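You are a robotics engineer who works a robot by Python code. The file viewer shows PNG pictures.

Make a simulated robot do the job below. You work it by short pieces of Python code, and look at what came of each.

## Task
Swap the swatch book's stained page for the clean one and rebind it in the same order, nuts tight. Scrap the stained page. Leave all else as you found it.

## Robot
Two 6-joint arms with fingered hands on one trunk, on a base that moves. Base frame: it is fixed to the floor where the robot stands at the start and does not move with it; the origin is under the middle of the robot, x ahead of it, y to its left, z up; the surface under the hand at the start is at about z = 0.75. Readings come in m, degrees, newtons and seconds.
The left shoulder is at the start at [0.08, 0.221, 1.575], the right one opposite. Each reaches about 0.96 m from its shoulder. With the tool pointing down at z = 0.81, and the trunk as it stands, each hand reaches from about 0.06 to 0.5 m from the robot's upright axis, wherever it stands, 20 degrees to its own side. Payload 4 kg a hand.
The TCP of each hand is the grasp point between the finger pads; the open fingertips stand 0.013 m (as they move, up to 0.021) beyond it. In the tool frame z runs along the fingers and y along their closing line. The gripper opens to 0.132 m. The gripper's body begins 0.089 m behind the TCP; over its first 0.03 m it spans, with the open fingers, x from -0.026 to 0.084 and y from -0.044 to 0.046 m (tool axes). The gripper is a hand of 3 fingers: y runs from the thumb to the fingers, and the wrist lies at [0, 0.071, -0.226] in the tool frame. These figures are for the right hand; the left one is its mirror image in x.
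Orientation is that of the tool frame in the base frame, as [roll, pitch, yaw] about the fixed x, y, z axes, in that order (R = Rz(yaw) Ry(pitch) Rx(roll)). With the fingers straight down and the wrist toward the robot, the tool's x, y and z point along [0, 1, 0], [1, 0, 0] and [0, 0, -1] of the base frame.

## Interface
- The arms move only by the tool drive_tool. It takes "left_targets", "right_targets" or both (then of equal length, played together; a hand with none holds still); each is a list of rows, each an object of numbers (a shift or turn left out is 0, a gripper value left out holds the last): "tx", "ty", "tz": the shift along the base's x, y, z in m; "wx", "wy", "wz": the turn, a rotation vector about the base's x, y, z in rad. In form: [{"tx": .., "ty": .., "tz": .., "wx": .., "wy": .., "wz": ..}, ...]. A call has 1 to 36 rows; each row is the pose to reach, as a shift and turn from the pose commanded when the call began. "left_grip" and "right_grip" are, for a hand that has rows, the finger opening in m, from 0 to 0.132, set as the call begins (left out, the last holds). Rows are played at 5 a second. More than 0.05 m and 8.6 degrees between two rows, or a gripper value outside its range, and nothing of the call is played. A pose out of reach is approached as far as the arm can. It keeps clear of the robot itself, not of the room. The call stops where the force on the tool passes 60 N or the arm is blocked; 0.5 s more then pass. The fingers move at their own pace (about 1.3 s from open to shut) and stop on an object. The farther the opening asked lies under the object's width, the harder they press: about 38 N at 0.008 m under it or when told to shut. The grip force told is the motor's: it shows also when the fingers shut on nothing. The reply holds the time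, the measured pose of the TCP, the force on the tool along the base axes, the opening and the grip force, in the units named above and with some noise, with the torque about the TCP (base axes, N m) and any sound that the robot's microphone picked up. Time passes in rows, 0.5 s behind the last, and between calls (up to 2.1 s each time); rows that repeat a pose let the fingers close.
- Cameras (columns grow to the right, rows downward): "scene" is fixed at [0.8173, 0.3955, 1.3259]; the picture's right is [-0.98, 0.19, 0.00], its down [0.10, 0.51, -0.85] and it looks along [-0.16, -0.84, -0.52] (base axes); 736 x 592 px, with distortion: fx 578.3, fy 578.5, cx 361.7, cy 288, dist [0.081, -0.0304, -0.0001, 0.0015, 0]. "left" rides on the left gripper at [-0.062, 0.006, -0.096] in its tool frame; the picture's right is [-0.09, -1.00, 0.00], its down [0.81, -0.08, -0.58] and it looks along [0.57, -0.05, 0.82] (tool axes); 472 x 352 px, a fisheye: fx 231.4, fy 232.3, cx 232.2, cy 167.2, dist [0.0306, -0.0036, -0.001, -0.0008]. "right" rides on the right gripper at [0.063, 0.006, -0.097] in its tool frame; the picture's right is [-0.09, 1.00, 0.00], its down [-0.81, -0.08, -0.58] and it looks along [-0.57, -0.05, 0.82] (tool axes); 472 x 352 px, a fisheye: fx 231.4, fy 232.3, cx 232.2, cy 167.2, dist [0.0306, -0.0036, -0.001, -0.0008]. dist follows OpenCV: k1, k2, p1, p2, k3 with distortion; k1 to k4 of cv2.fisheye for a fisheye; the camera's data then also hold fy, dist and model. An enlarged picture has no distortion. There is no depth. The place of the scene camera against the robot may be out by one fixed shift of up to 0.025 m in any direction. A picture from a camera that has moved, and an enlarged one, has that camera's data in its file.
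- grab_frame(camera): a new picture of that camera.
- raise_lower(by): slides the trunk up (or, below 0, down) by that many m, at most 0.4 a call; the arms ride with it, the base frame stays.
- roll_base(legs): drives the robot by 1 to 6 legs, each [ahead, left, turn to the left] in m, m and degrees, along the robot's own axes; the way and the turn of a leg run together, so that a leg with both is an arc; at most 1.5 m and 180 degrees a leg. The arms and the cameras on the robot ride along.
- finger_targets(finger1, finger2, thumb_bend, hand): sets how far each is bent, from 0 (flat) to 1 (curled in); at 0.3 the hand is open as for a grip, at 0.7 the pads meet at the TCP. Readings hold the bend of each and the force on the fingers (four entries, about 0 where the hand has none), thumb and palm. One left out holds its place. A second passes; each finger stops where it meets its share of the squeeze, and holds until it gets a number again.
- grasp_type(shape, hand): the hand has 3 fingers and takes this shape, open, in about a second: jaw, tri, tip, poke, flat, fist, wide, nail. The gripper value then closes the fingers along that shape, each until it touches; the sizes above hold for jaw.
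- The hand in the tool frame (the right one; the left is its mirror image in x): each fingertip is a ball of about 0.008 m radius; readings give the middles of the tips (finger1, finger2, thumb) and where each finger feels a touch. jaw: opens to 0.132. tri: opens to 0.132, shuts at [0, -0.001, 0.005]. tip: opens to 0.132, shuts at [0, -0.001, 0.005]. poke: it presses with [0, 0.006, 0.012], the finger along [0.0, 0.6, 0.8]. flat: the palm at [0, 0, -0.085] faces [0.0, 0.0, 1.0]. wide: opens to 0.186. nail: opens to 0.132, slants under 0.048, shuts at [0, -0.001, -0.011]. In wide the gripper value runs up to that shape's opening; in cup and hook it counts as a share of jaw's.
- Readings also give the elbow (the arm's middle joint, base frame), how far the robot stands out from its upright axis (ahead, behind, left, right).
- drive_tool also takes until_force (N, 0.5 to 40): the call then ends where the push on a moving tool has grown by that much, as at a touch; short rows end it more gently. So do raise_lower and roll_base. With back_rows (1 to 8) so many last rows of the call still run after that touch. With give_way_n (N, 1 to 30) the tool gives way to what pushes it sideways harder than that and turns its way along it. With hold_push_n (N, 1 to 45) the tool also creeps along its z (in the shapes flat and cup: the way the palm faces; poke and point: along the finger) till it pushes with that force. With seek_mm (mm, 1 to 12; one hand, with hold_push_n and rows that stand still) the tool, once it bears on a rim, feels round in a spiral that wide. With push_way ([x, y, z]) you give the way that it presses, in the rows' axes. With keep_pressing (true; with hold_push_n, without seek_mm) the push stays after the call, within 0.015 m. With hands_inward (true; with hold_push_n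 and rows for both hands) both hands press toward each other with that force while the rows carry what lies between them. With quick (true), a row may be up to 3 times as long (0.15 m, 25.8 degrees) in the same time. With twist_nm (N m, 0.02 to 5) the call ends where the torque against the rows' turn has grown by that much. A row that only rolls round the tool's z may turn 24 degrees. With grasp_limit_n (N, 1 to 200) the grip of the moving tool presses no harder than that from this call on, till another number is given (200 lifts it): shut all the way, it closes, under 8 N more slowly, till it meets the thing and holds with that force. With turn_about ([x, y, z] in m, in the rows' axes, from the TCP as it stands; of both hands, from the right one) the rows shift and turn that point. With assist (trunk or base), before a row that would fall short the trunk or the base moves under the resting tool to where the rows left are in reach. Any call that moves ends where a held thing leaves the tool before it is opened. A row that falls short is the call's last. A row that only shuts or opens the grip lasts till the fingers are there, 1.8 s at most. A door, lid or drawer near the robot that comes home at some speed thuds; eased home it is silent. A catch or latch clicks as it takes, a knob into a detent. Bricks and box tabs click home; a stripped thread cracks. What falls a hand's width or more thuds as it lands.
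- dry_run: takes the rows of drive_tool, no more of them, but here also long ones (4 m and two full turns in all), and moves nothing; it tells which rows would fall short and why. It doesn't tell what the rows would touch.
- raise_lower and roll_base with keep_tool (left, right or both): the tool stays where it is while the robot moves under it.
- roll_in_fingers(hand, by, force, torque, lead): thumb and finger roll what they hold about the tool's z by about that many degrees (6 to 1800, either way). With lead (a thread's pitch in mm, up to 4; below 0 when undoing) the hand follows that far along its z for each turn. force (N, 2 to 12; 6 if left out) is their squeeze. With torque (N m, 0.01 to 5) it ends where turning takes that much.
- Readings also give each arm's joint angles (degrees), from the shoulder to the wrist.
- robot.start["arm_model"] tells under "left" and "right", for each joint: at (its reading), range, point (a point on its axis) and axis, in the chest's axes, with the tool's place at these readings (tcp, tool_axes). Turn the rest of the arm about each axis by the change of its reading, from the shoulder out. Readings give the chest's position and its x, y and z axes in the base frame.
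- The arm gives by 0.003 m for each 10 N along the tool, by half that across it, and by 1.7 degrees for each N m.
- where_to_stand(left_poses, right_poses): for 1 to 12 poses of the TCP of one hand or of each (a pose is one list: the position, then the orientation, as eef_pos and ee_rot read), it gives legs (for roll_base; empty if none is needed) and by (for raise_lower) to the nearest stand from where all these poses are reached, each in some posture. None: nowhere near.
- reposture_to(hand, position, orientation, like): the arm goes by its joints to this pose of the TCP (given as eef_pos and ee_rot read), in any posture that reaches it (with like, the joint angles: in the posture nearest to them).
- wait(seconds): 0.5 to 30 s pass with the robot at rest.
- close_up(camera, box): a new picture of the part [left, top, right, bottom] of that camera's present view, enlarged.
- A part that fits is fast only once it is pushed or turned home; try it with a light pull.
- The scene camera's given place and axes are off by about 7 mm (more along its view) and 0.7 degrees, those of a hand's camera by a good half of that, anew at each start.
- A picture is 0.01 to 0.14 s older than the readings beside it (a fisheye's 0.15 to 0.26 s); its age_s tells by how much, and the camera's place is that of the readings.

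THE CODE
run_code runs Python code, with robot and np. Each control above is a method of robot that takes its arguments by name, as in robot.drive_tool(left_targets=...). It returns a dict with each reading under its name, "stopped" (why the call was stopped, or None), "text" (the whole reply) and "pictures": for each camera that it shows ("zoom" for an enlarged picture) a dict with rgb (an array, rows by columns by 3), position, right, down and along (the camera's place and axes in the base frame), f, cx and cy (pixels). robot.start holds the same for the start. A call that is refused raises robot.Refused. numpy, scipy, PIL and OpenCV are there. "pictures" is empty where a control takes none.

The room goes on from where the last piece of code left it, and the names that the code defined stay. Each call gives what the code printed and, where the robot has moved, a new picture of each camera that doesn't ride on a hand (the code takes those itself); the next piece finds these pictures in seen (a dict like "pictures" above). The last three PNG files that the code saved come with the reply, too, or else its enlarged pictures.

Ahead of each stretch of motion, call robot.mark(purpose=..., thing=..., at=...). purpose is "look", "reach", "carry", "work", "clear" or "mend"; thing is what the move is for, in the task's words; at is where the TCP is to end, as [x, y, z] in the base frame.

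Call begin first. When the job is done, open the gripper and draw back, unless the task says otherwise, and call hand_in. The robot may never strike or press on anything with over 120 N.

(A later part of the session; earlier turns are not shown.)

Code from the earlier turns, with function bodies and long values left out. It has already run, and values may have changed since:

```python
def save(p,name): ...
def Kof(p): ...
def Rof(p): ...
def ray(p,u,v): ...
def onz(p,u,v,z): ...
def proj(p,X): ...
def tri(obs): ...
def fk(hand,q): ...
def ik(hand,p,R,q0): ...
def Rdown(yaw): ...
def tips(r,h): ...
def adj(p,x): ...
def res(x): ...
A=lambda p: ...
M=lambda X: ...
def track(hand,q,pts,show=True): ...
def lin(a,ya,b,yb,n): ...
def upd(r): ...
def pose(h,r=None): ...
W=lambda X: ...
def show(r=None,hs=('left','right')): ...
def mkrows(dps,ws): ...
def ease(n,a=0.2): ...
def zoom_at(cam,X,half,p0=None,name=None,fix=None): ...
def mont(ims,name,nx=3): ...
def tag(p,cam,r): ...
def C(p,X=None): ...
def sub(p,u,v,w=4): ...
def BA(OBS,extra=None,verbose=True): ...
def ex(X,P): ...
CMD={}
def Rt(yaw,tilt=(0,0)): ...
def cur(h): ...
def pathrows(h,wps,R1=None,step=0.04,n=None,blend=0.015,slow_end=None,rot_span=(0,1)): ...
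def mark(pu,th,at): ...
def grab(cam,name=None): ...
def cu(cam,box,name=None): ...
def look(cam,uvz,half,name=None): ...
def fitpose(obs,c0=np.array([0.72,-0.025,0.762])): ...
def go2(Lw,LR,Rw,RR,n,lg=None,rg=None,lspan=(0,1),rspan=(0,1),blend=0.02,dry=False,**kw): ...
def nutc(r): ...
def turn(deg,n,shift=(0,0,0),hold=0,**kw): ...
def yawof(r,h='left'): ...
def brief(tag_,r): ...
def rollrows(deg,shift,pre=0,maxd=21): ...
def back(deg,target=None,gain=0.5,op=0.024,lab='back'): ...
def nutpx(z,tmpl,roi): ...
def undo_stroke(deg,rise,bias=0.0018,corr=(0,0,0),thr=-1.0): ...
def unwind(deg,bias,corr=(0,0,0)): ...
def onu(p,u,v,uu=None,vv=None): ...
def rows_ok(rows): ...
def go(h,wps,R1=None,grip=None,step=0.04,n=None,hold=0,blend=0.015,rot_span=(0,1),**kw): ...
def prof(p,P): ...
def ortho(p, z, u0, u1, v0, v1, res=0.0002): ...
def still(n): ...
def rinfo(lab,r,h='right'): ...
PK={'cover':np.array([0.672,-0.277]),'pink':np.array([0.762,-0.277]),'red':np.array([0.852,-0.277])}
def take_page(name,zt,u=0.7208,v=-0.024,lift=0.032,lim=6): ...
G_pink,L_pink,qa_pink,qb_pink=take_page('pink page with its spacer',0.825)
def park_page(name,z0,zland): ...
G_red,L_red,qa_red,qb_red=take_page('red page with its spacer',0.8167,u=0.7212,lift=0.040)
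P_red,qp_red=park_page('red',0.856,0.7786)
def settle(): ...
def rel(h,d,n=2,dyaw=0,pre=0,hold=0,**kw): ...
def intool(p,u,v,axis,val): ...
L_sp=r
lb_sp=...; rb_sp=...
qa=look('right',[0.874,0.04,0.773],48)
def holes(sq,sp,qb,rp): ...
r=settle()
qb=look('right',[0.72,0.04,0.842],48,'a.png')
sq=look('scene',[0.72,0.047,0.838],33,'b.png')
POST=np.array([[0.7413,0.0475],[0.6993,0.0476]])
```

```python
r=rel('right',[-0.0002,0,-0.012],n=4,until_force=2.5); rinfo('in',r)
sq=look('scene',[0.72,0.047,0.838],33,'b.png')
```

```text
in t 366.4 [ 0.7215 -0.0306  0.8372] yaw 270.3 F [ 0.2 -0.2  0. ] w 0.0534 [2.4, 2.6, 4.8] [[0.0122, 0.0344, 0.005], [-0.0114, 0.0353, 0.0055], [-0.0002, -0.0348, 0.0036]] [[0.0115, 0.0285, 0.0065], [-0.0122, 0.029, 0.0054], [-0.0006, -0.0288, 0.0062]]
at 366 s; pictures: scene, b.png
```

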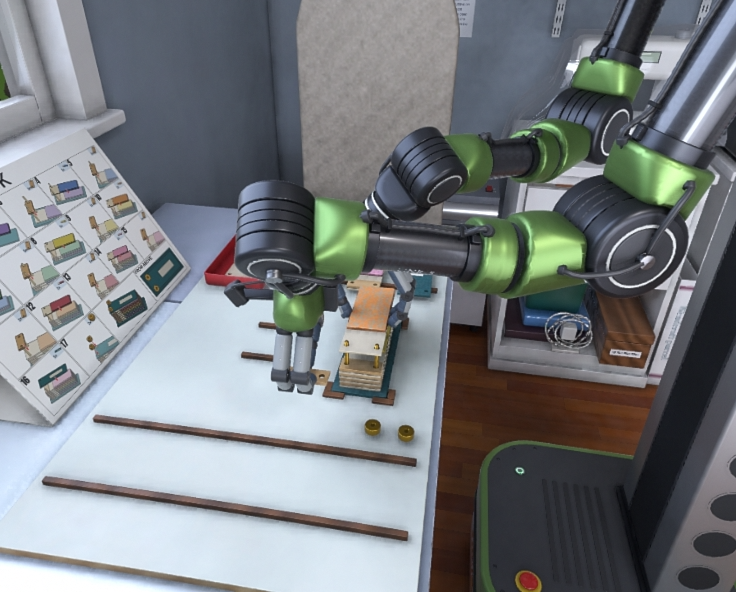

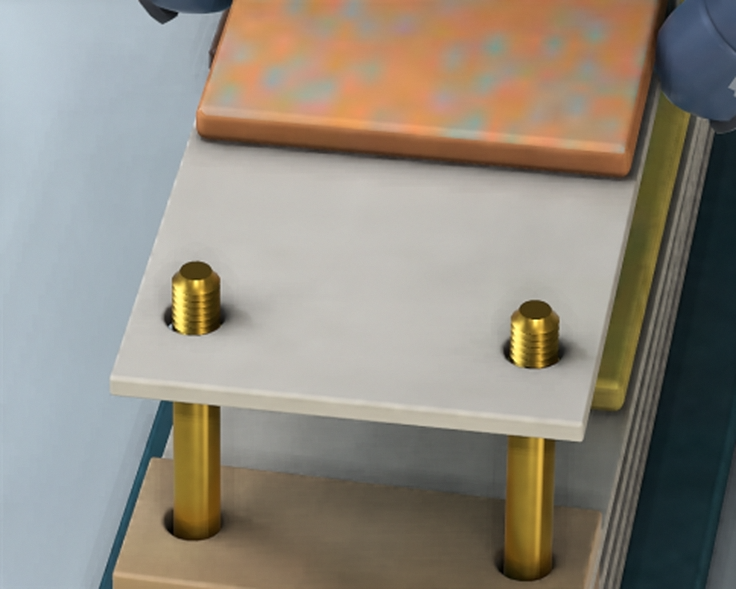

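```python
sq_tips=sq
r=rel('right',[0,0,-0.028],n=5,until_force=2.5); rinfo('home',r)
mark('clear','clean page',[0.7205,-0.033,0.85])
r=upd(robot.drive_tool(right_targets=still(1),right_grip=0.072)); rinfo('open',r); CMD.clear()
sq=look('scene',[0.72,0.02,0.81],45,'c.png')
mark('carry','spacer',[0.7212,0.0478,0.803])
pl=M(pose('left',L_sp)[0])
r=go2([[0.7212,0.0478,0.848]],pose('left')[1],[[0.7205,-0.04,0.85],[0.74,-0.13,0.85]],Rt(270),n=8,blend=0.025); r=settle(); rinfo('over',r,'left')
lb=cu('left',[175,90,290,205]); rb=look('right',[0.72,0.047,0.843],30); mont([lb_sp,lb,rb_sp,rb],'a.png',2); sq=look('scene',[0.72,0.047,0.838],33,'b.png')
```

```text
home t 368.0 [ 0.7211 -0.0315  0.8102] yaw 270.3 F [-0.1 -0.5  1. ] w 0.0536 [3.0, 2.3, 4.9] [[0.0122, 0.0344, 0.005], [-0.0114, 0.0353, 0.0055], [-0.0002, -0.0348, 0.0036]] [[0.011, 0.028, 0.0064], [-0.0124, 0.0294, 0.0067], [0.0, -0.0291, 0.006]] 
open t 369.4 [ 0.721  -0.0307  0.8087] yaw 270.3 F [0.2 0.4 0. ] w 0.0712 [0.0, 0.1, 0.0] [[0.0116, 0.0438, 0.0051], [-0.0118, 0.0437, 0.0053], [-0.0001, -0.0448, 0.004]] None 
t 371.3 stopped: None
  left uvz [0.7212 0.0471 0.8482] rpy [178.4   0.  180.2] F [-0.7  0.6  1.5] T [ 0.02  0.01 -0.02] w 0.0144 ff 4.6 [2.4, 2.1, 0.1, 0.0, 4.7, 0.0] q [9.6, 0.8, 0.0, 103.2, 39.7, -106.5, 91.9]
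  right uvz [ 0.7397 -0.13    0.8498] rpy [-179.9    0.1  -90.2] F [ 0.5 -0.9 -0.1] T [ 0.02 -0.03 -0.02] w 0.0713 ff 0.0 [0.0, 0.0, 0.1, 0.0, 0.1, 0.0] q [-38.8, 6.3, 0.0, 96.8, -25.2, -71.3, -139.9]
over t 371.8 [0.7212 0.0471 0.8483] yaw 180.3 F [ 1.5  0.  -0.2] w 0.0144 [2.3, 2.2, 4.6] [[-0.0121, 0.0166, -0.0103], [0.0122, 0.0159, -0.0116], [0.0, -0.0161, -0.0129]] [[-0.0108, 0.0106, -0.0031], [0.0113, 0.0115, -0.0031], [-0.0002, -0.0129, -0.0027]]
at 372 s; pictures: scene, c.png, a.png, b.png
```

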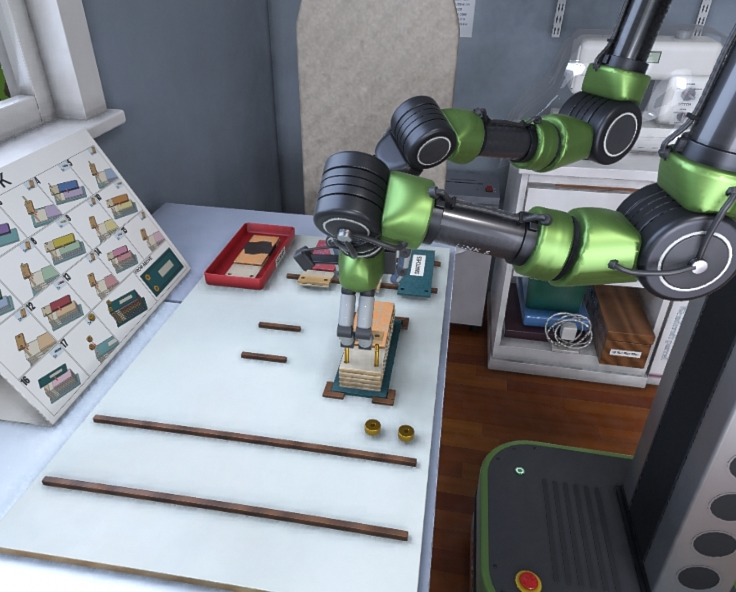

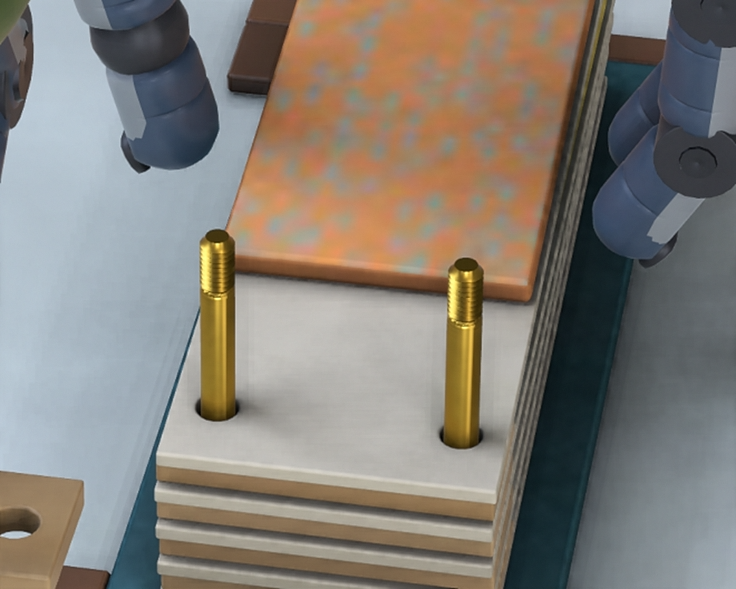

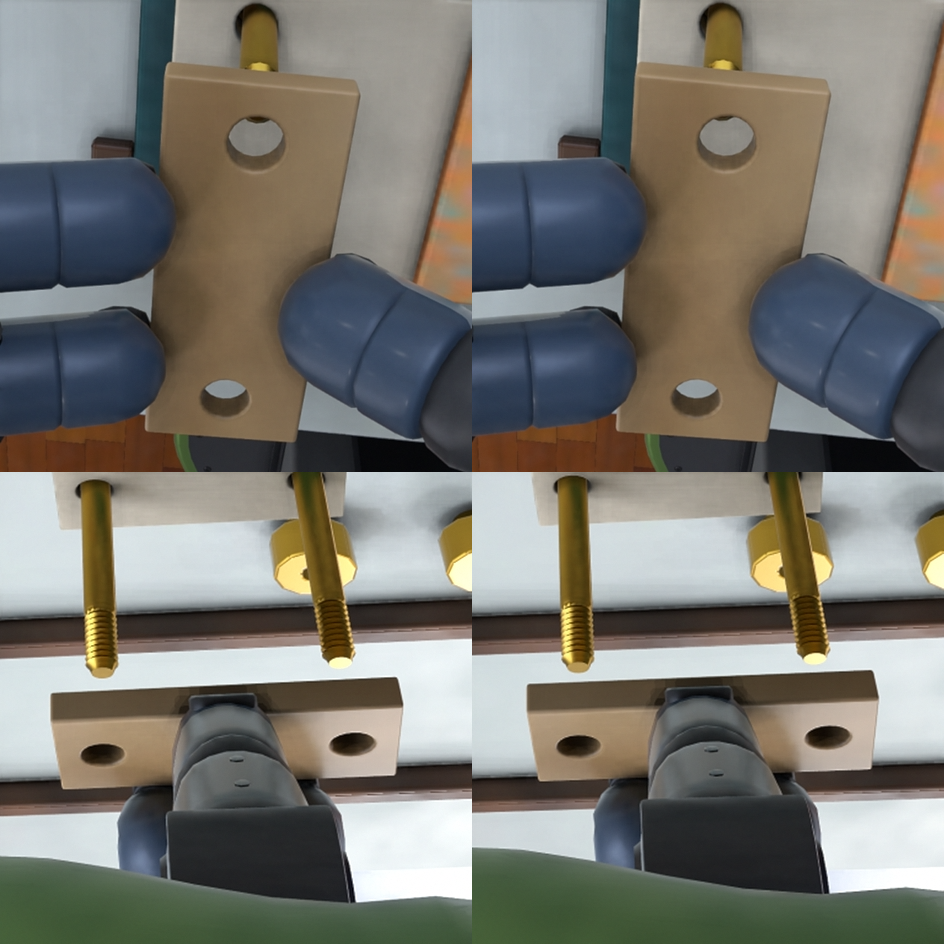

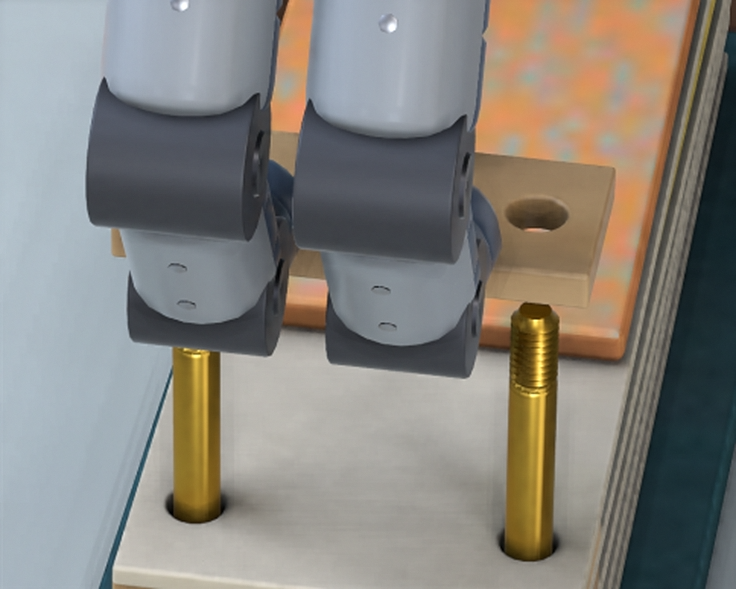

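```python
r=rel('left',[0,0.0003,-0.019],n=5,until_force=2.0); rinfo('in',r,'left')
lb=cu('left',[175,90,290,205],'a.png'); sq=look('scene',[0.72,0.047,0.838],33,'b.png')
```

```text
in t 373.2 [0.7208 0.0473 0.8281] yaw 180.2 F [0.3 1.6 0.4] w 0.0149 [2.4, 2.9, 4.3] [[-0.0121, 0.0166, -0.0103], [0.0122, 0.0159, -0.0116], [-0.0002, -0.0149, -0.013]] [[-0.0099, 0.0109, -0.003], [0.0123, 0.0108, -0.0032], [-0.0018, -0.0128, -0.0035]]
at 373 s; pictures: scene, a.png, b.png
```

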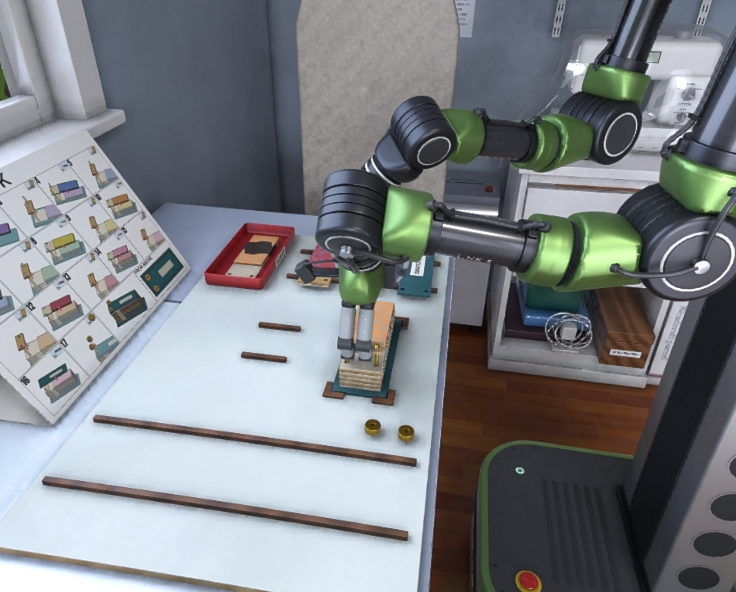

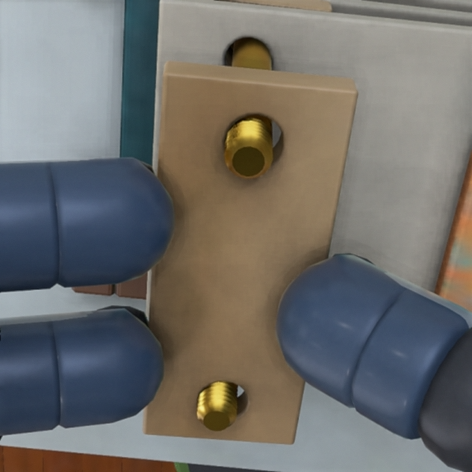

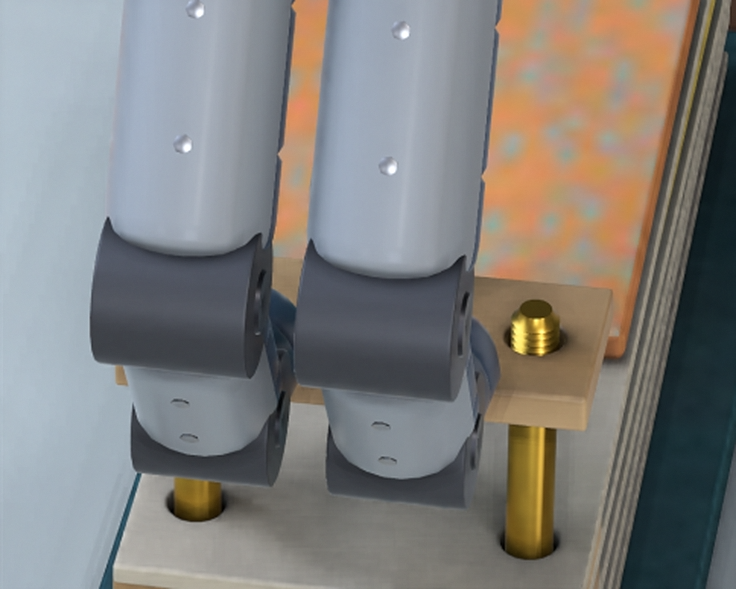

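```python
r=rel('left',[0,0.0008,-0.0262],n=5,until_force=2.5); rinfo('home',r,'left')
mark('clear','spacer',[0.775,0.14,0.85])
r=upd(robot.drive_tool(left_targets=still(1),left_grip=0.034)); rinfo('open',r,'left'); CMD.clear()
lb=cu('left',[175,90,290,205],'a.png')
pr=M(pose('right',P_red)[0]); print(pr)
mark('reach','red page with its spacer',[*PK['red'],0.7788])
r=go2([[0.721,0.048,0.852],[0.775,0.14,0.852]],Rt(180),[[*PK['red'],0.84],[*PK['red'],0.797]],Rt(270),n=11,blend=0.012,lspan=(0.4,1)); r=settle()
q1=look('right',[0.852,-0.215,0.773],50,'b.png'); q2=look('right',[0.852,-0.315,0.777],(75,70))
mont([ortho(q1,0.778,0.812,0.892,-0.25,-0.17),ortho(q2,0.777,0.812,0.892,-0.37,-0.27)],'c.png',2)
```

```text
home t 374.8 [0.7215 0.0472 0.8048] yaw 180.3 F [-0.6 -0.7  2.1] w 0.0149 [2.8, 2.4, 6.0] [[-0.0121, 0.0166, -0.0103], [0.0123, 0.0165, -0.0098], [-0.0002, -0.0149, -0.013]] [[-0.0107, 0.0107, -0.0023], [0.0119, 0.0106, -0.0032], [0.0003, -0.0136, -0.0033]] 
open t 376.0 [0.7206 0.0474 0.803 ] yaw 180.3 F [-0.2  0.2 -0.5] w 0.0334 [0.1, 0.0, 0.0] [[-0.0113, 0.0247, -0.0105], [0.0109, 0.0253, -0.0103], [-0.0004, -0.0261, -0.0119]] None 
[ 0.8519 -0.2786  0.7792]
t 378.9 stopped: None
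  left uvz [0.7758 0.1406 0.8523] rpy [179.9   0.  179.8] F [ 0.1  0.3 -0.2] T [0.01 0.   0.03] w 0.0336 ff 0.0 [0.0, 0.0, 0.0, 0.0, 0.1, 0.0] q [20.8, 12.6, 0.0, 89.0, 40.4, -112.0, 81.4]
  right uvz [ 0.8531 -0.2791  0.7983] rpy [180.    0.1 -89.8] F [-0.4 -0.1  0.7] T [0.01 0.   0.01] w 0.0713 ff 0.0 [0.1, 0.1, 0.0, 0.0, 0.0, 0.1] q [-14.7, 11.7, 0.0, 81.1, -11.0, -54.0, -162.5]
at 379 s; pictures: scene, a.png, b.png, c.png
```

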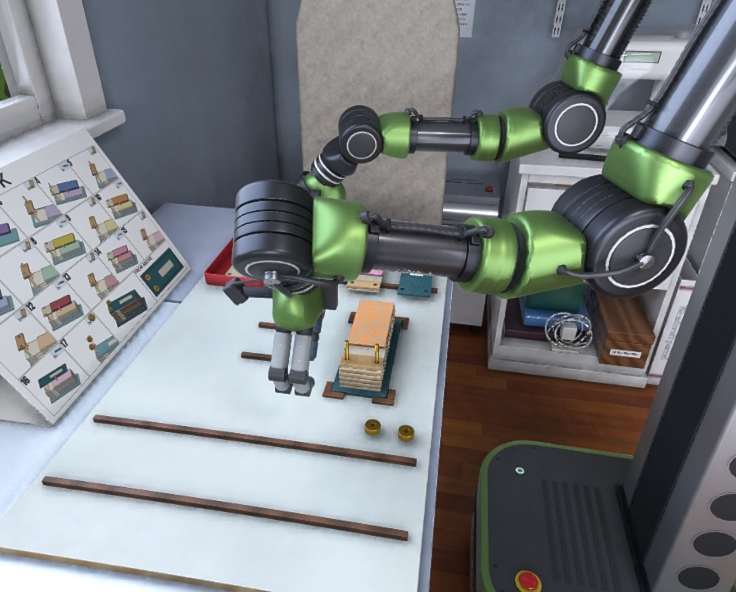

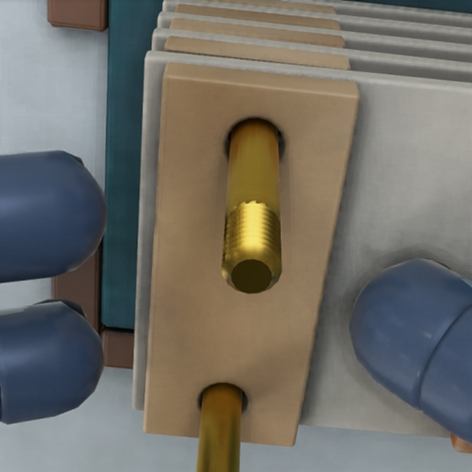

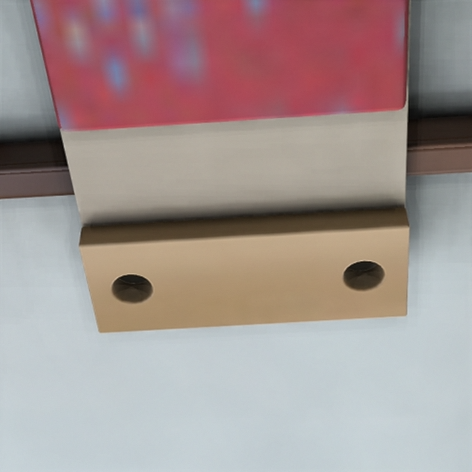

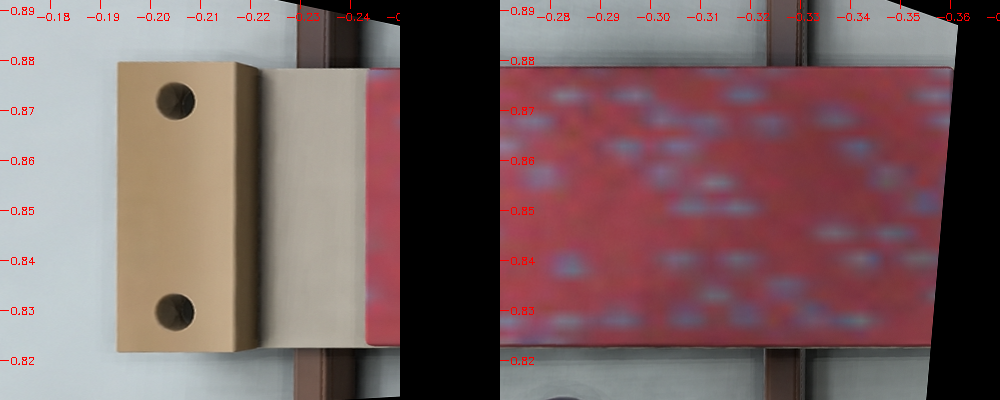

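```python
def fetch(name,u,v,zg,vt,zt=0.853):
    r=go('right',[[u,v,zg]],Rt(270),n=3)
    r=upd(robot.drive_tool(right_targets=still(2),right_grip=0.05,grasp_limit_n=6)); rinfo('grip',r); CMD.pop('right',None)
    mark('carry',name,[0.7208,vt,0.82])
    r=go('right',[[u,v,zt+0.008],[0.7208,vt,zt+0.008],[0.7208,vt,zt]],Rt(270),n=22,blend=0.045); r=settle(); rinfo('over',r)
    qb=look('right',[0.72,0.04,0.845],48,'a.png'); sq=look('scene',[0.72,0.047,0.838],33,'b.png')
    return qb,sq
qb,sq=fetch('red page with its spacer',0.8514,-0.2762,0.779,-0.0235)
```

```text
t 380.4 stopped: None
  right uvz [ 0.8514 -0.2788  0.7796] rpy [179.9   0.2 -89.8] F [0.8 0.8 0.4] T [-0.02  0.   -0.02] w 0.0713 ff 0.1 [0.0, 0.1, 0.1, 0.0, 0.0, 0.0] q [-14.8, 11.9, 0.0, 77.9, -11.5, -51.1, -161.6]
grip t 381.7 [ 0.8516 -0.2786  0.7798] yaw 270.2 F [-0.2 -0.8  0.9] w 0.0534 [3.0, 2.5, 5.9] [[0.0119, 0.0347, 0.004], [-0.0121, 0.0352, 0.005], [0.0003, -0.035, 0.0043]] [[0.0121, 0.029, 0.0081], [-0.0123, 0.0285, 0.007], [-0.0001, -0.0298, 0.0064]] 
t 386.7 stopped: None
  right uvz [ 0.7216 -0.0233  0.8527] rpy [180.   -0.2 -90.2] F [-0.8  0.7  0. ] T [0.02 0.02 0.02] w 0.053 ff 6.0 [2.4, 2.5, 0.1, 0.0, 5.2, 0.1] q [-50.3, 15.9, 0.0, 84.4, -31.0, -74.4, -128.3]
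over t 387.2 [ 0.7216 -0.0233  0.8527] yaw 269.8 F [ 1.4  0.6 -0.5] w 0.053 [2.4, 2.5, 5.2] [[0.0119, 0.0347, 0.004], [-0.0121, 0.0352, 0.005], [0.0003, -0.035, 0.0043]] [[0.0114, 0.0293, 0.0067], [-0.0118, 0.0285, 0.008], [0.0001, -0.0281, 0.0057]]
at 387 s; pictures: scene, a.png, b.png
```

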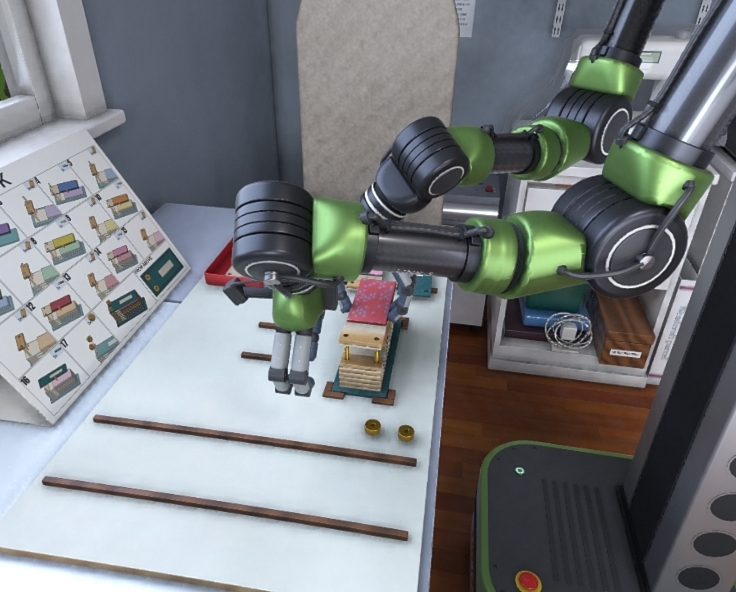

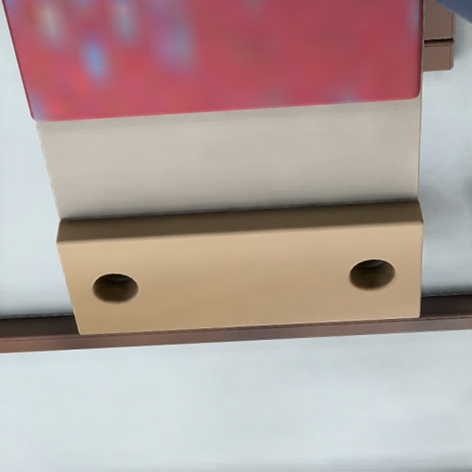

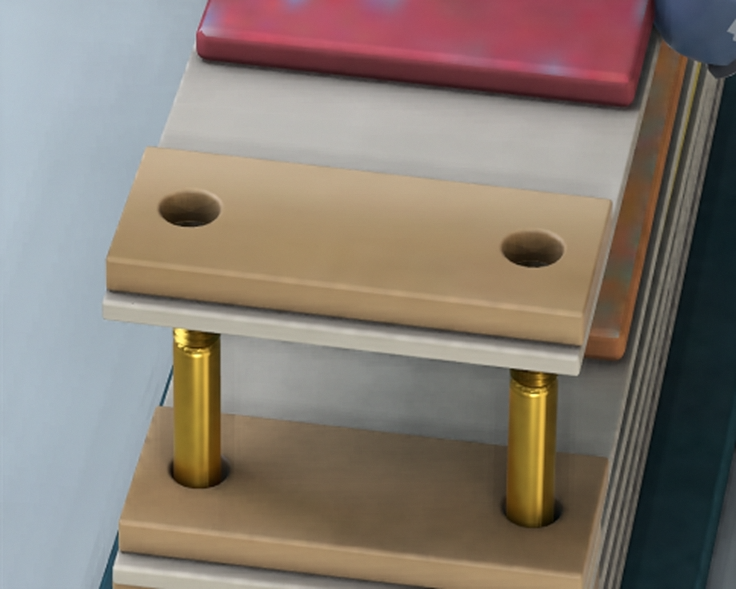

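```python
def offs(sq,sp,qb,rp):
    H=holes(sq,sp,qb,rp)
    Hs=np.array([onu(sq,*a,vv=h[1]) for a,h in zip(sp,H)])
    Pp=np.array([onu(sq_tips,*a,vv=0.0475) for a in [(196,270),(535,309)]])
    d=(Pp-Hs)[:,:2]; print('posts',Pp,'\nshift needed mm',(d*1000).round(1),'hole z',H[:,2]); return d.mean(0),H
d,H=offs(sq,[(190,207),(533,248)],qb,[(115,288),(372,274)])
```

```text
hole [0.7414 0.0491 0.8497] [0.0006, 0.0006] scene u 0.742
hole [0.6992 0.0493 0.8498] [0.0005, 0.0005] scene u 0.6997
posts [[0.7416 0.0475 0.8392]
 [0.6995 0.0475 0.8393]] 
shift needed mm [[-0.4 -1.6]
 [-0.3 -1.8]] hole z [0.8497 0.8498]
at 387 s; pictures: none, as the robot has not moved
```

```python
def thread(d,depth):
    D=[W([d[0],d[1],0]),W([d[0],d[1],-0.002])]+[W([d[0],d[1],-z]) for z in np.linspace(0.005,depth,4)]
    r=upd(robot.drive_tool(right_targets=mkrows(D,[[0,0,0]]*len(D)),until_force=2.5)); CMD.pop('right',None); rinfo('in',r)
    return look('scene',[0.72,0.047,0.838],33,'b.png')
sq=thread(d,0.015)
```

```text
in t 388.9 [ 0.7216 -0.0223  0.8368] yaw 269.8 F [ 0.2  0.3 -0.1] w 0.0531 [2.0, 3.5, 5.3] [[0.0119, 0.0347, 0.004], [-0.0121, 0.0352, 0.005], [0.0003, -0.035, 0.0043]] [[0.0106, 0.028, 0.0046], [-0.0124, 0.0287, 0.0059], [-0.0006, -0.0283, 0.0057]]
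at 389 s; pictures: scene, b.png
```

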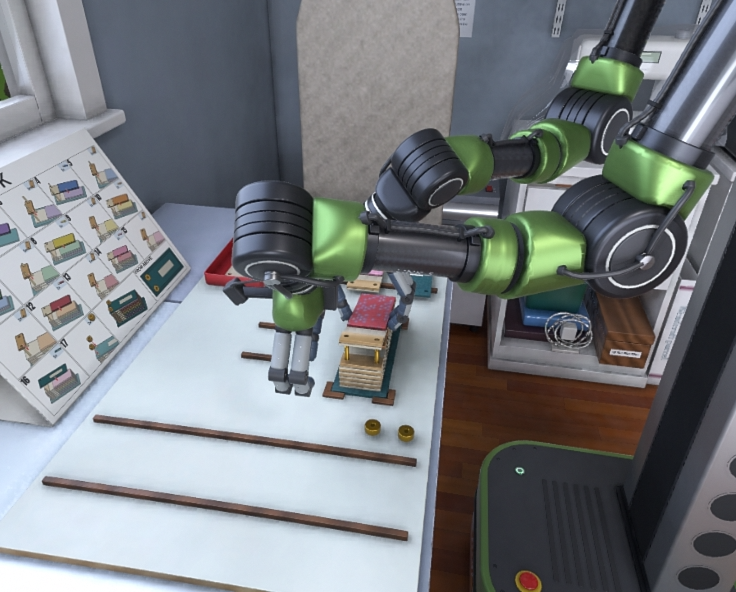

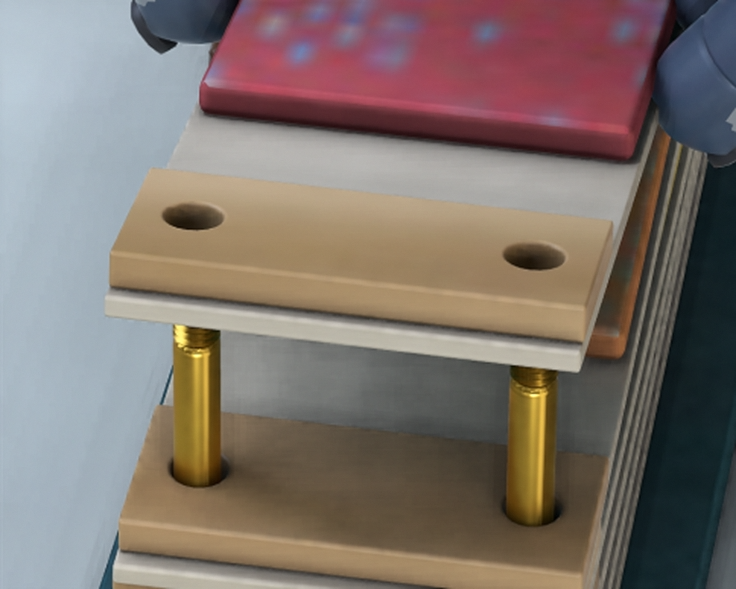

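```python
r=settle(); rinfo('now',r)
qc=look('right',[0.72,0.04,0.845],48,'a.png'); sq2=look('scene',[0.72,0.047,0.838],33,'b.png'); lq=look('left',[0.72,0.03,0.84],60,'c.png')
```

```text
now t 389.5 [ 0.7218 -0.0226  0.8367] yaw 269.8 F [ 0.2  0.2 -0.6] w 0.0531 [2.1, 3.6, 5.3] [[0.0119, 0.0347, 0.004], [-0.0121, 0.0352, 0.005], [0.0003, -0.035, 0.0043]] [[0.011, 0.0294, 0.0052], [-0.0111, 0.0291, 0.0061], [-0.0002, -0.0285, 0.006]]
at 390 s; pictures: scene, a.png, b.png, c.png
```

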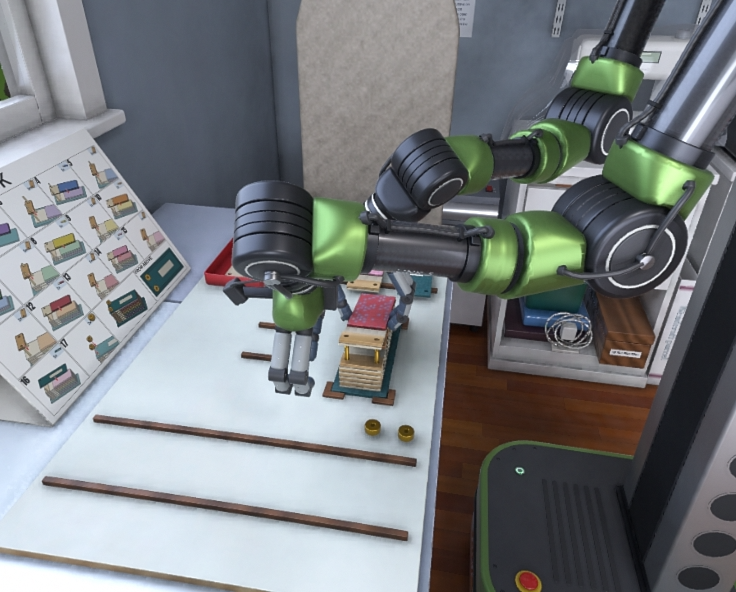

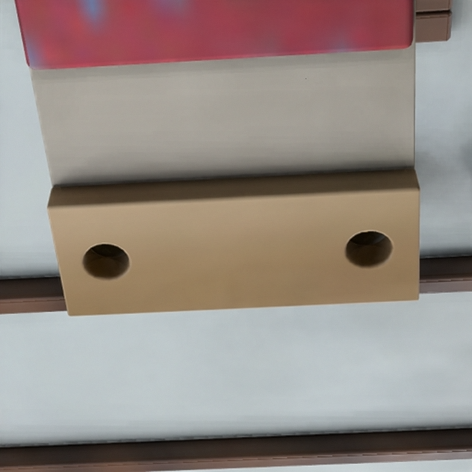

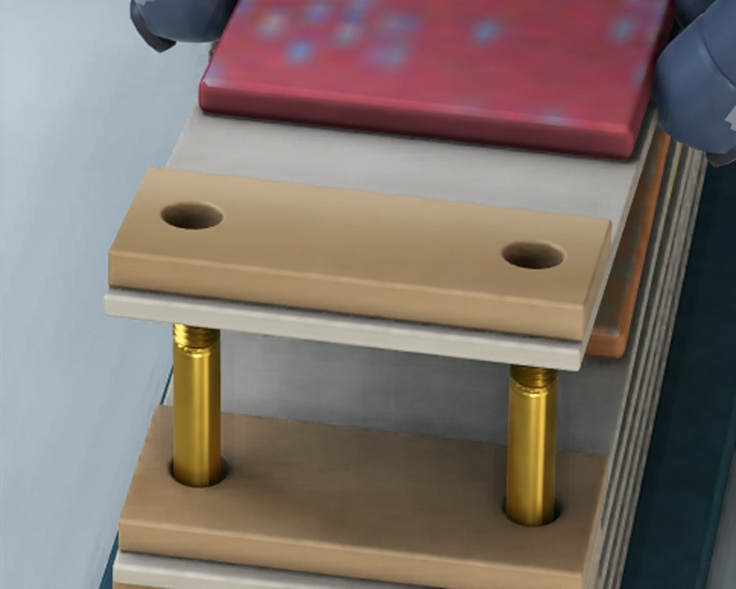

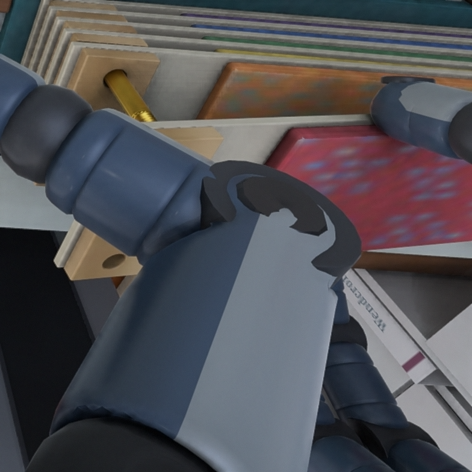

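```python
d,H=offs(sq2,[(192,215),(533,255)],qc,[(106,262),(369,249)])
T3=lambda a,b: M(tri([(C(a[0]),*a[1:]),(C(b[0]),*b[1:])])[0])
print('spacer corners back',T3((sq2,149,168),(qc,49,207)),T3((sq2,611,219),(qc,420,188)),'front',T3((sq2,109,251),(qc,70,316)),T3((sq2,585,307),(qc,419,299)))
print('cloth top corners',T3((sq2,201,83),(qc,29,68)),T3((sq2,632,129),(qc,412,45)))
print('left view: far spacer front corner',T3((sq2,109,251),(lq,115,122)) if False else '', 'near hole',T3((sq2,533,255),(lq,113,262)))
# before the attempt
sqo=sq
print('before: ',)
for z in (0.8435,0.844): print('card end top', M(onz(C(sq2),105,294,z)),M(onz(C(sq2),581,347,z)))
for n_,(a,b) in dict(sp_top=(109,251),sp_bot=(109,286),card_top=(105,294),card_bot=(105,315)).items(): print(n_,onu(sq2,a,b,vv=0.059))
```

```text
hole [0.7417 0.0468 0.8468] [0.0005, 0.0005] scene u 0.7422
hole [0.6996 0.0469 0.847 ] [0.0005, 0.0005] scene u 0.7
posts [[0.7416 0.0475 0.8392]
 [0.6995 0.0475 0.8393]] 
shift needed mm [[-0.6  0.7]
 [-0.5  0.6]] hole z [0.8468 0.847 ]
spacer corners back [0.7493 0.0352 0.8445] [0.6915 0.0352 0.845 ] front [0.7495 0.0584 0.8486] [0.6916 0.0584 0.8488]
cloth top corners [0.7479 0.0095 0.8398] [0.6925 0.0095 0.8404]
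left view: far spacer front corner  near hole [0.7    0.0468 0.847 ]
before: 
card end top [0.7503 0.06   0.8435] [0.6922 0.0594 0.8435]
card end top [0.7502 0.0606 0.844 ] [0.6921 0.06   0.844 ]
sp_top [0.75   0.059  0.8493]
sp_bot [0.75  0.059 0.844]
card_top [0.7505 0.059  0.8428]
card_bot [0.7506 0.059  0.8396]
at 390 s; pictures: none, as the robot has not moved
```

```python
mark('mend','red page with its spacer',[0.7209,-0.022,0.851])
dd=np.array([-0.0009,0.0006,0.0145]); s=np.array([0.2,0.45,0.7,0.9,1.0])
r=upd(robot.drive_tool(right_targets=mkrows([W(dd*k) for k in s],[W([np.radians(-9.6)*k,0,0]) for k in s]))); CMD.clear(); r=settle(); rinfo('level',r); show(r,('right',))
qc=look('right',[0.72,0.04,0.845],48,'a.png'); sq2=look('scene',[0.72,0.047,0.838],33,'b.png'); lq=look('left',[0.72,0.03,0.84],60,'c.png')
```

```text
level t 391.4 [ 0.7197 -0.0219  0.8516] yaw 269.8 F [-0.4 -0.7 -0.4] w 0.0529 [2.3, 3.3, 5.1] [[0.0119, 0.0347, 0.004], [-0.0121, 0.0352, 0.005], [0.0003, -0.035, 0.0043]] [[0.0107, 0.029, 0.0058], [-0.013, 0.0297, 0.0065], [0.0, -0.028, 0.0056]] 
t 391.4 stopped: None
  right uvz [ 0.7197 -0.0219  0.8516] rpy [180.   -9.5 -90.2] F [-0.4 -0.7 -0.4] T [0.03 0.01 0.03] w 0.0529 ff 5.6 [2.3, 3.3, 0.1, 0.0, 5.1, 0.1] q [-53.1, 20.5, 0.0, 77.3, -36.9, -79.4, -129.6]
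at 392 s; pictures: scene, a.png, b.png, c.png
```

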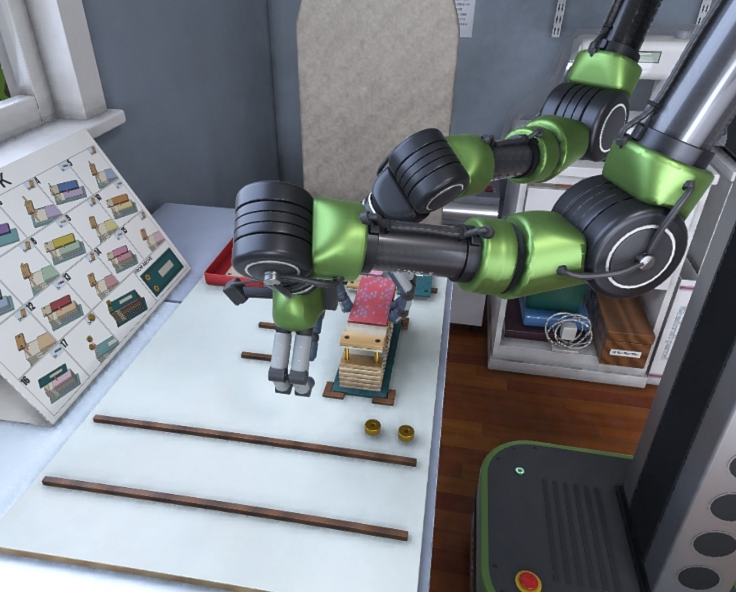

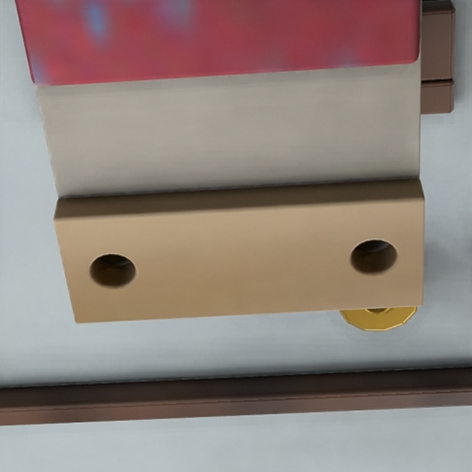

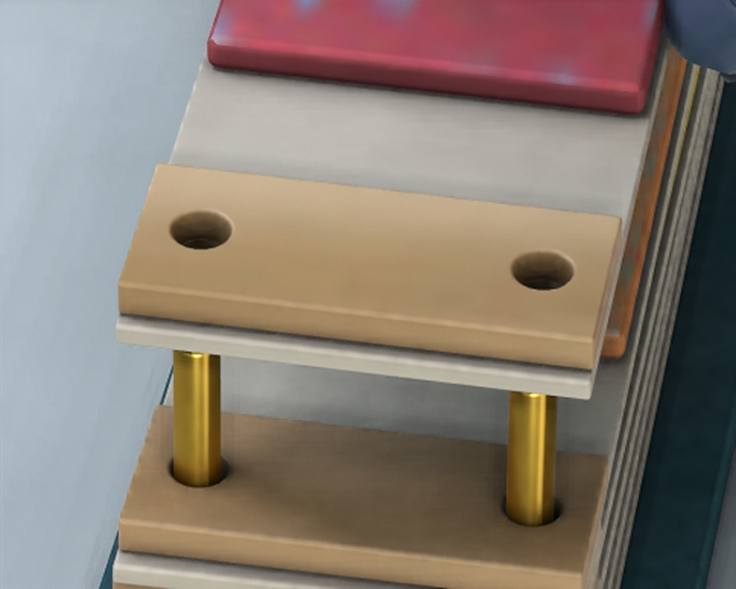

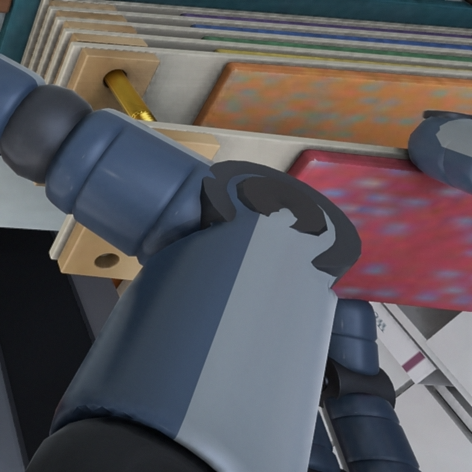

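```python
d,H=offs(sq2,[(201,229),(543,270)],qc,[(113,270),(373,257)])
print('spacer corners back',T3((sq2,158,165),(qc,55,218)),T3((sq2,621,216),(qc,424,202)),'front',T3((sq2,120,282),(qc,76,323)),T3((sq2,593,338),(qc,423,305)))
print('cloth top corners',T3((sq2,208,37),(qc,34,84)),T3((sq2,644,83),(qc,419,60)))
lz_=cu('left',[255,85,325,235],'a.png') if False else None
lr=look('left',[0.72,0.052,0.835],(36,60),'a.png')
print('pred far post foot',proj(C(lr),W([0.7413,0.0475,0.809])),'near hole',proj(C(lr),W(H[1])))
zt=H[:,2].mean()
print('card end bottom', M(onz(C(sq2),117,340,zt-0.008)),M(onz(C(sq2),590,397,zt-0.008)))
print('clean ref bottom', M(onz(C(sq_tips),112,394,0.8298)),M(onz(C(sq_tips),583,440,0.8303)),'holes',M(onz(C(sq_tips),194,318,0.8325)),M(onz(C(sq_tips),533,352,0.833)))
```

```text
hole [0.7407 0.0484 0.8462] [0.0001, 0.0001] scene u 0.7408
hole [0.6986 0.0487 0.8462] [0.0, 0.0] scene u 0.6985
posts [[0.7416 0.0475 0.8392]
 [0.6995 0.0475 0.8393]] 
shift needed mm [[ 0.8 -0.9]
 [ 1.  -1.2]] hole z [0.8462 0.8462]
spacer corners back [0.7484 0.0367 0.8464] [0.6906 0.0372 0.8471] front [0.7485 0.0601 0.8457] [0.6906 0.0603 0.8457]
cloth top corners [0.7472 0.0103 0.8478] [0.6915 0.0103 0.8482]
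pred far post foot [[220.4997  75.5504]] near hole [[209.772  311.8239]]
card end bottom [0.7485 0.0618 0.8382] [0.6906 0.062  0.8382]
clean ref bottom [0.7492 0.0618 0.8298] [0.6914 0.0604 0.8303] holes [0.7416 0.0484 0.8325] [0.6995 0.0479 0.833 ]
at 392 s; pictures: a.png
```

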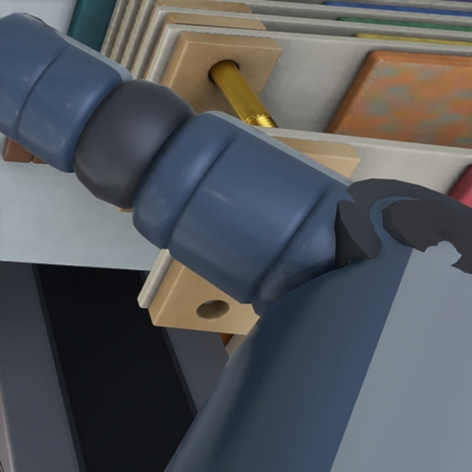

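```python
D=[W([0.0007,-0.0009,0]),W([0.0007,-0.0009,-0.002]),W([0.0007,-0.0009,-0.004])]
r=upd(robot.drive_tool(right_targets=mkrows(D,[[0,0,0]]*3))); r=settle(); rinfo('in',r)
qc=look('right',[0.72,0.04,0.842],48,'a.png'); sq2=look('scene',[0.72,0.047,0.838],33,'b.png')
```

```text
in t 393.3 [ 0.7213 -0.0249  0.8476] yaw 269.8 F [-0.9 -0.1 -0.4] w 0.0529 [2.6, 2.4, 5.1] [[0.0119, 0.0347, 0.004], [-0.0121, 0.0352, 0.005], [0.0003, -0.035, 0.0043]] [[0.0107, 0.0285, 0.0061], [-0.0129, 0.0288, 0.0075], [0.0001, -0.0281, 0.007]]
at 393 s; pictures: scene, a.png, b.png
```

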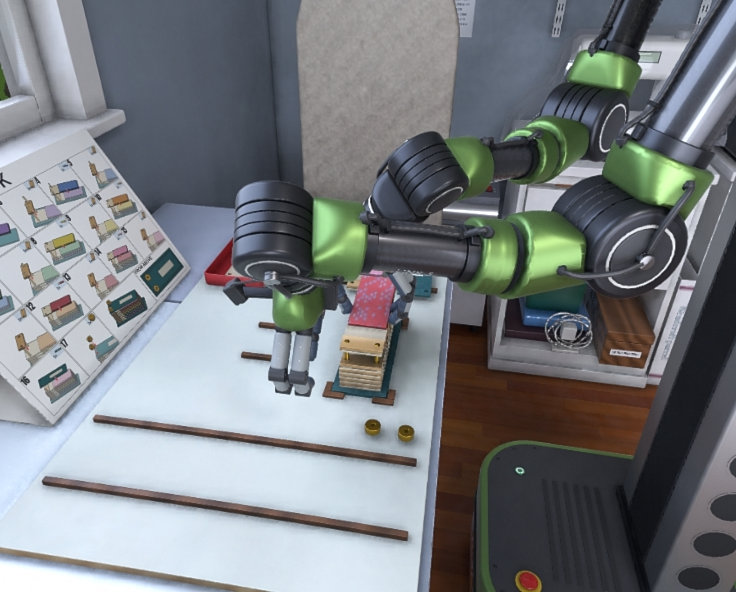

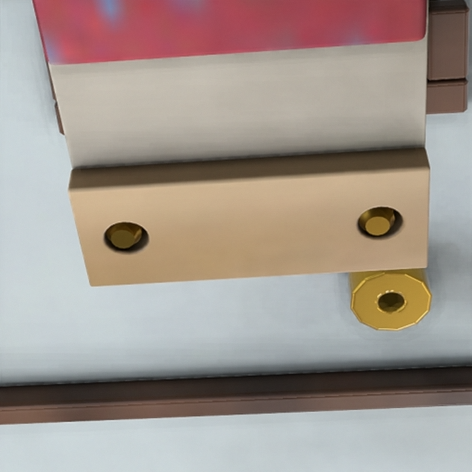

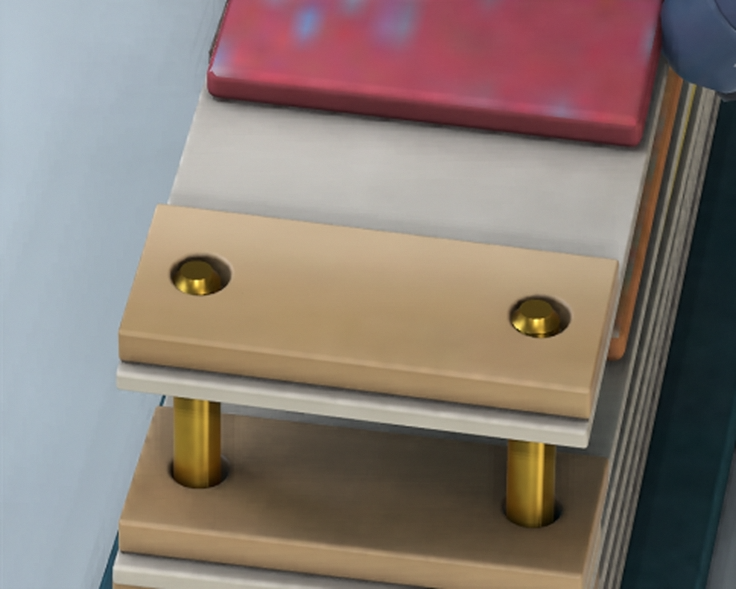

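```python
mark('carry','red page with its spacer',[0.7213,-0.025,0.818])
dd=np.array([0.0003,-0.0008,-0.029]); s=np.array([0.1,0.27,0.47,0.67,0.85,1.0]); sr=np.minimum(1,s*1.8)
r=upd(robot.drive_tool(right_targets=mkrows([W(dd*k) for k in s],[W([np.radians(5.5)*k,0,0]) for k in sr]),until_force=3.0)); CMD.clear(); rinfo('home',r)
qc=look('right',[0.72,0.04,0.817],48,'a.png'); sq2=look('scene',[0.72,0.0,0.815],50,'b.png'); lq=look('left',[0.72,0.0,0.81],60,'c.png')
```

```text
home t 395.0 [ 0.7209 -0.0241  0.8195] yaw 269.8 F [-0.9 -0.5 -0.7] w 0.0528 [2.6, 2.5, 5.0] [[0.0119, 0.0347, 0.004], [-0.0121, 0.0352, 0.005], [0.0001, -0.034, 0.0039]] [[0.0106, 0.0292, 0.0059], [-0.0123, 0.0293, 0.007], [0.0005, -0.0281, 0.0065]]
at 396 s; pictures: scene, a.png, b.png, c.png
```

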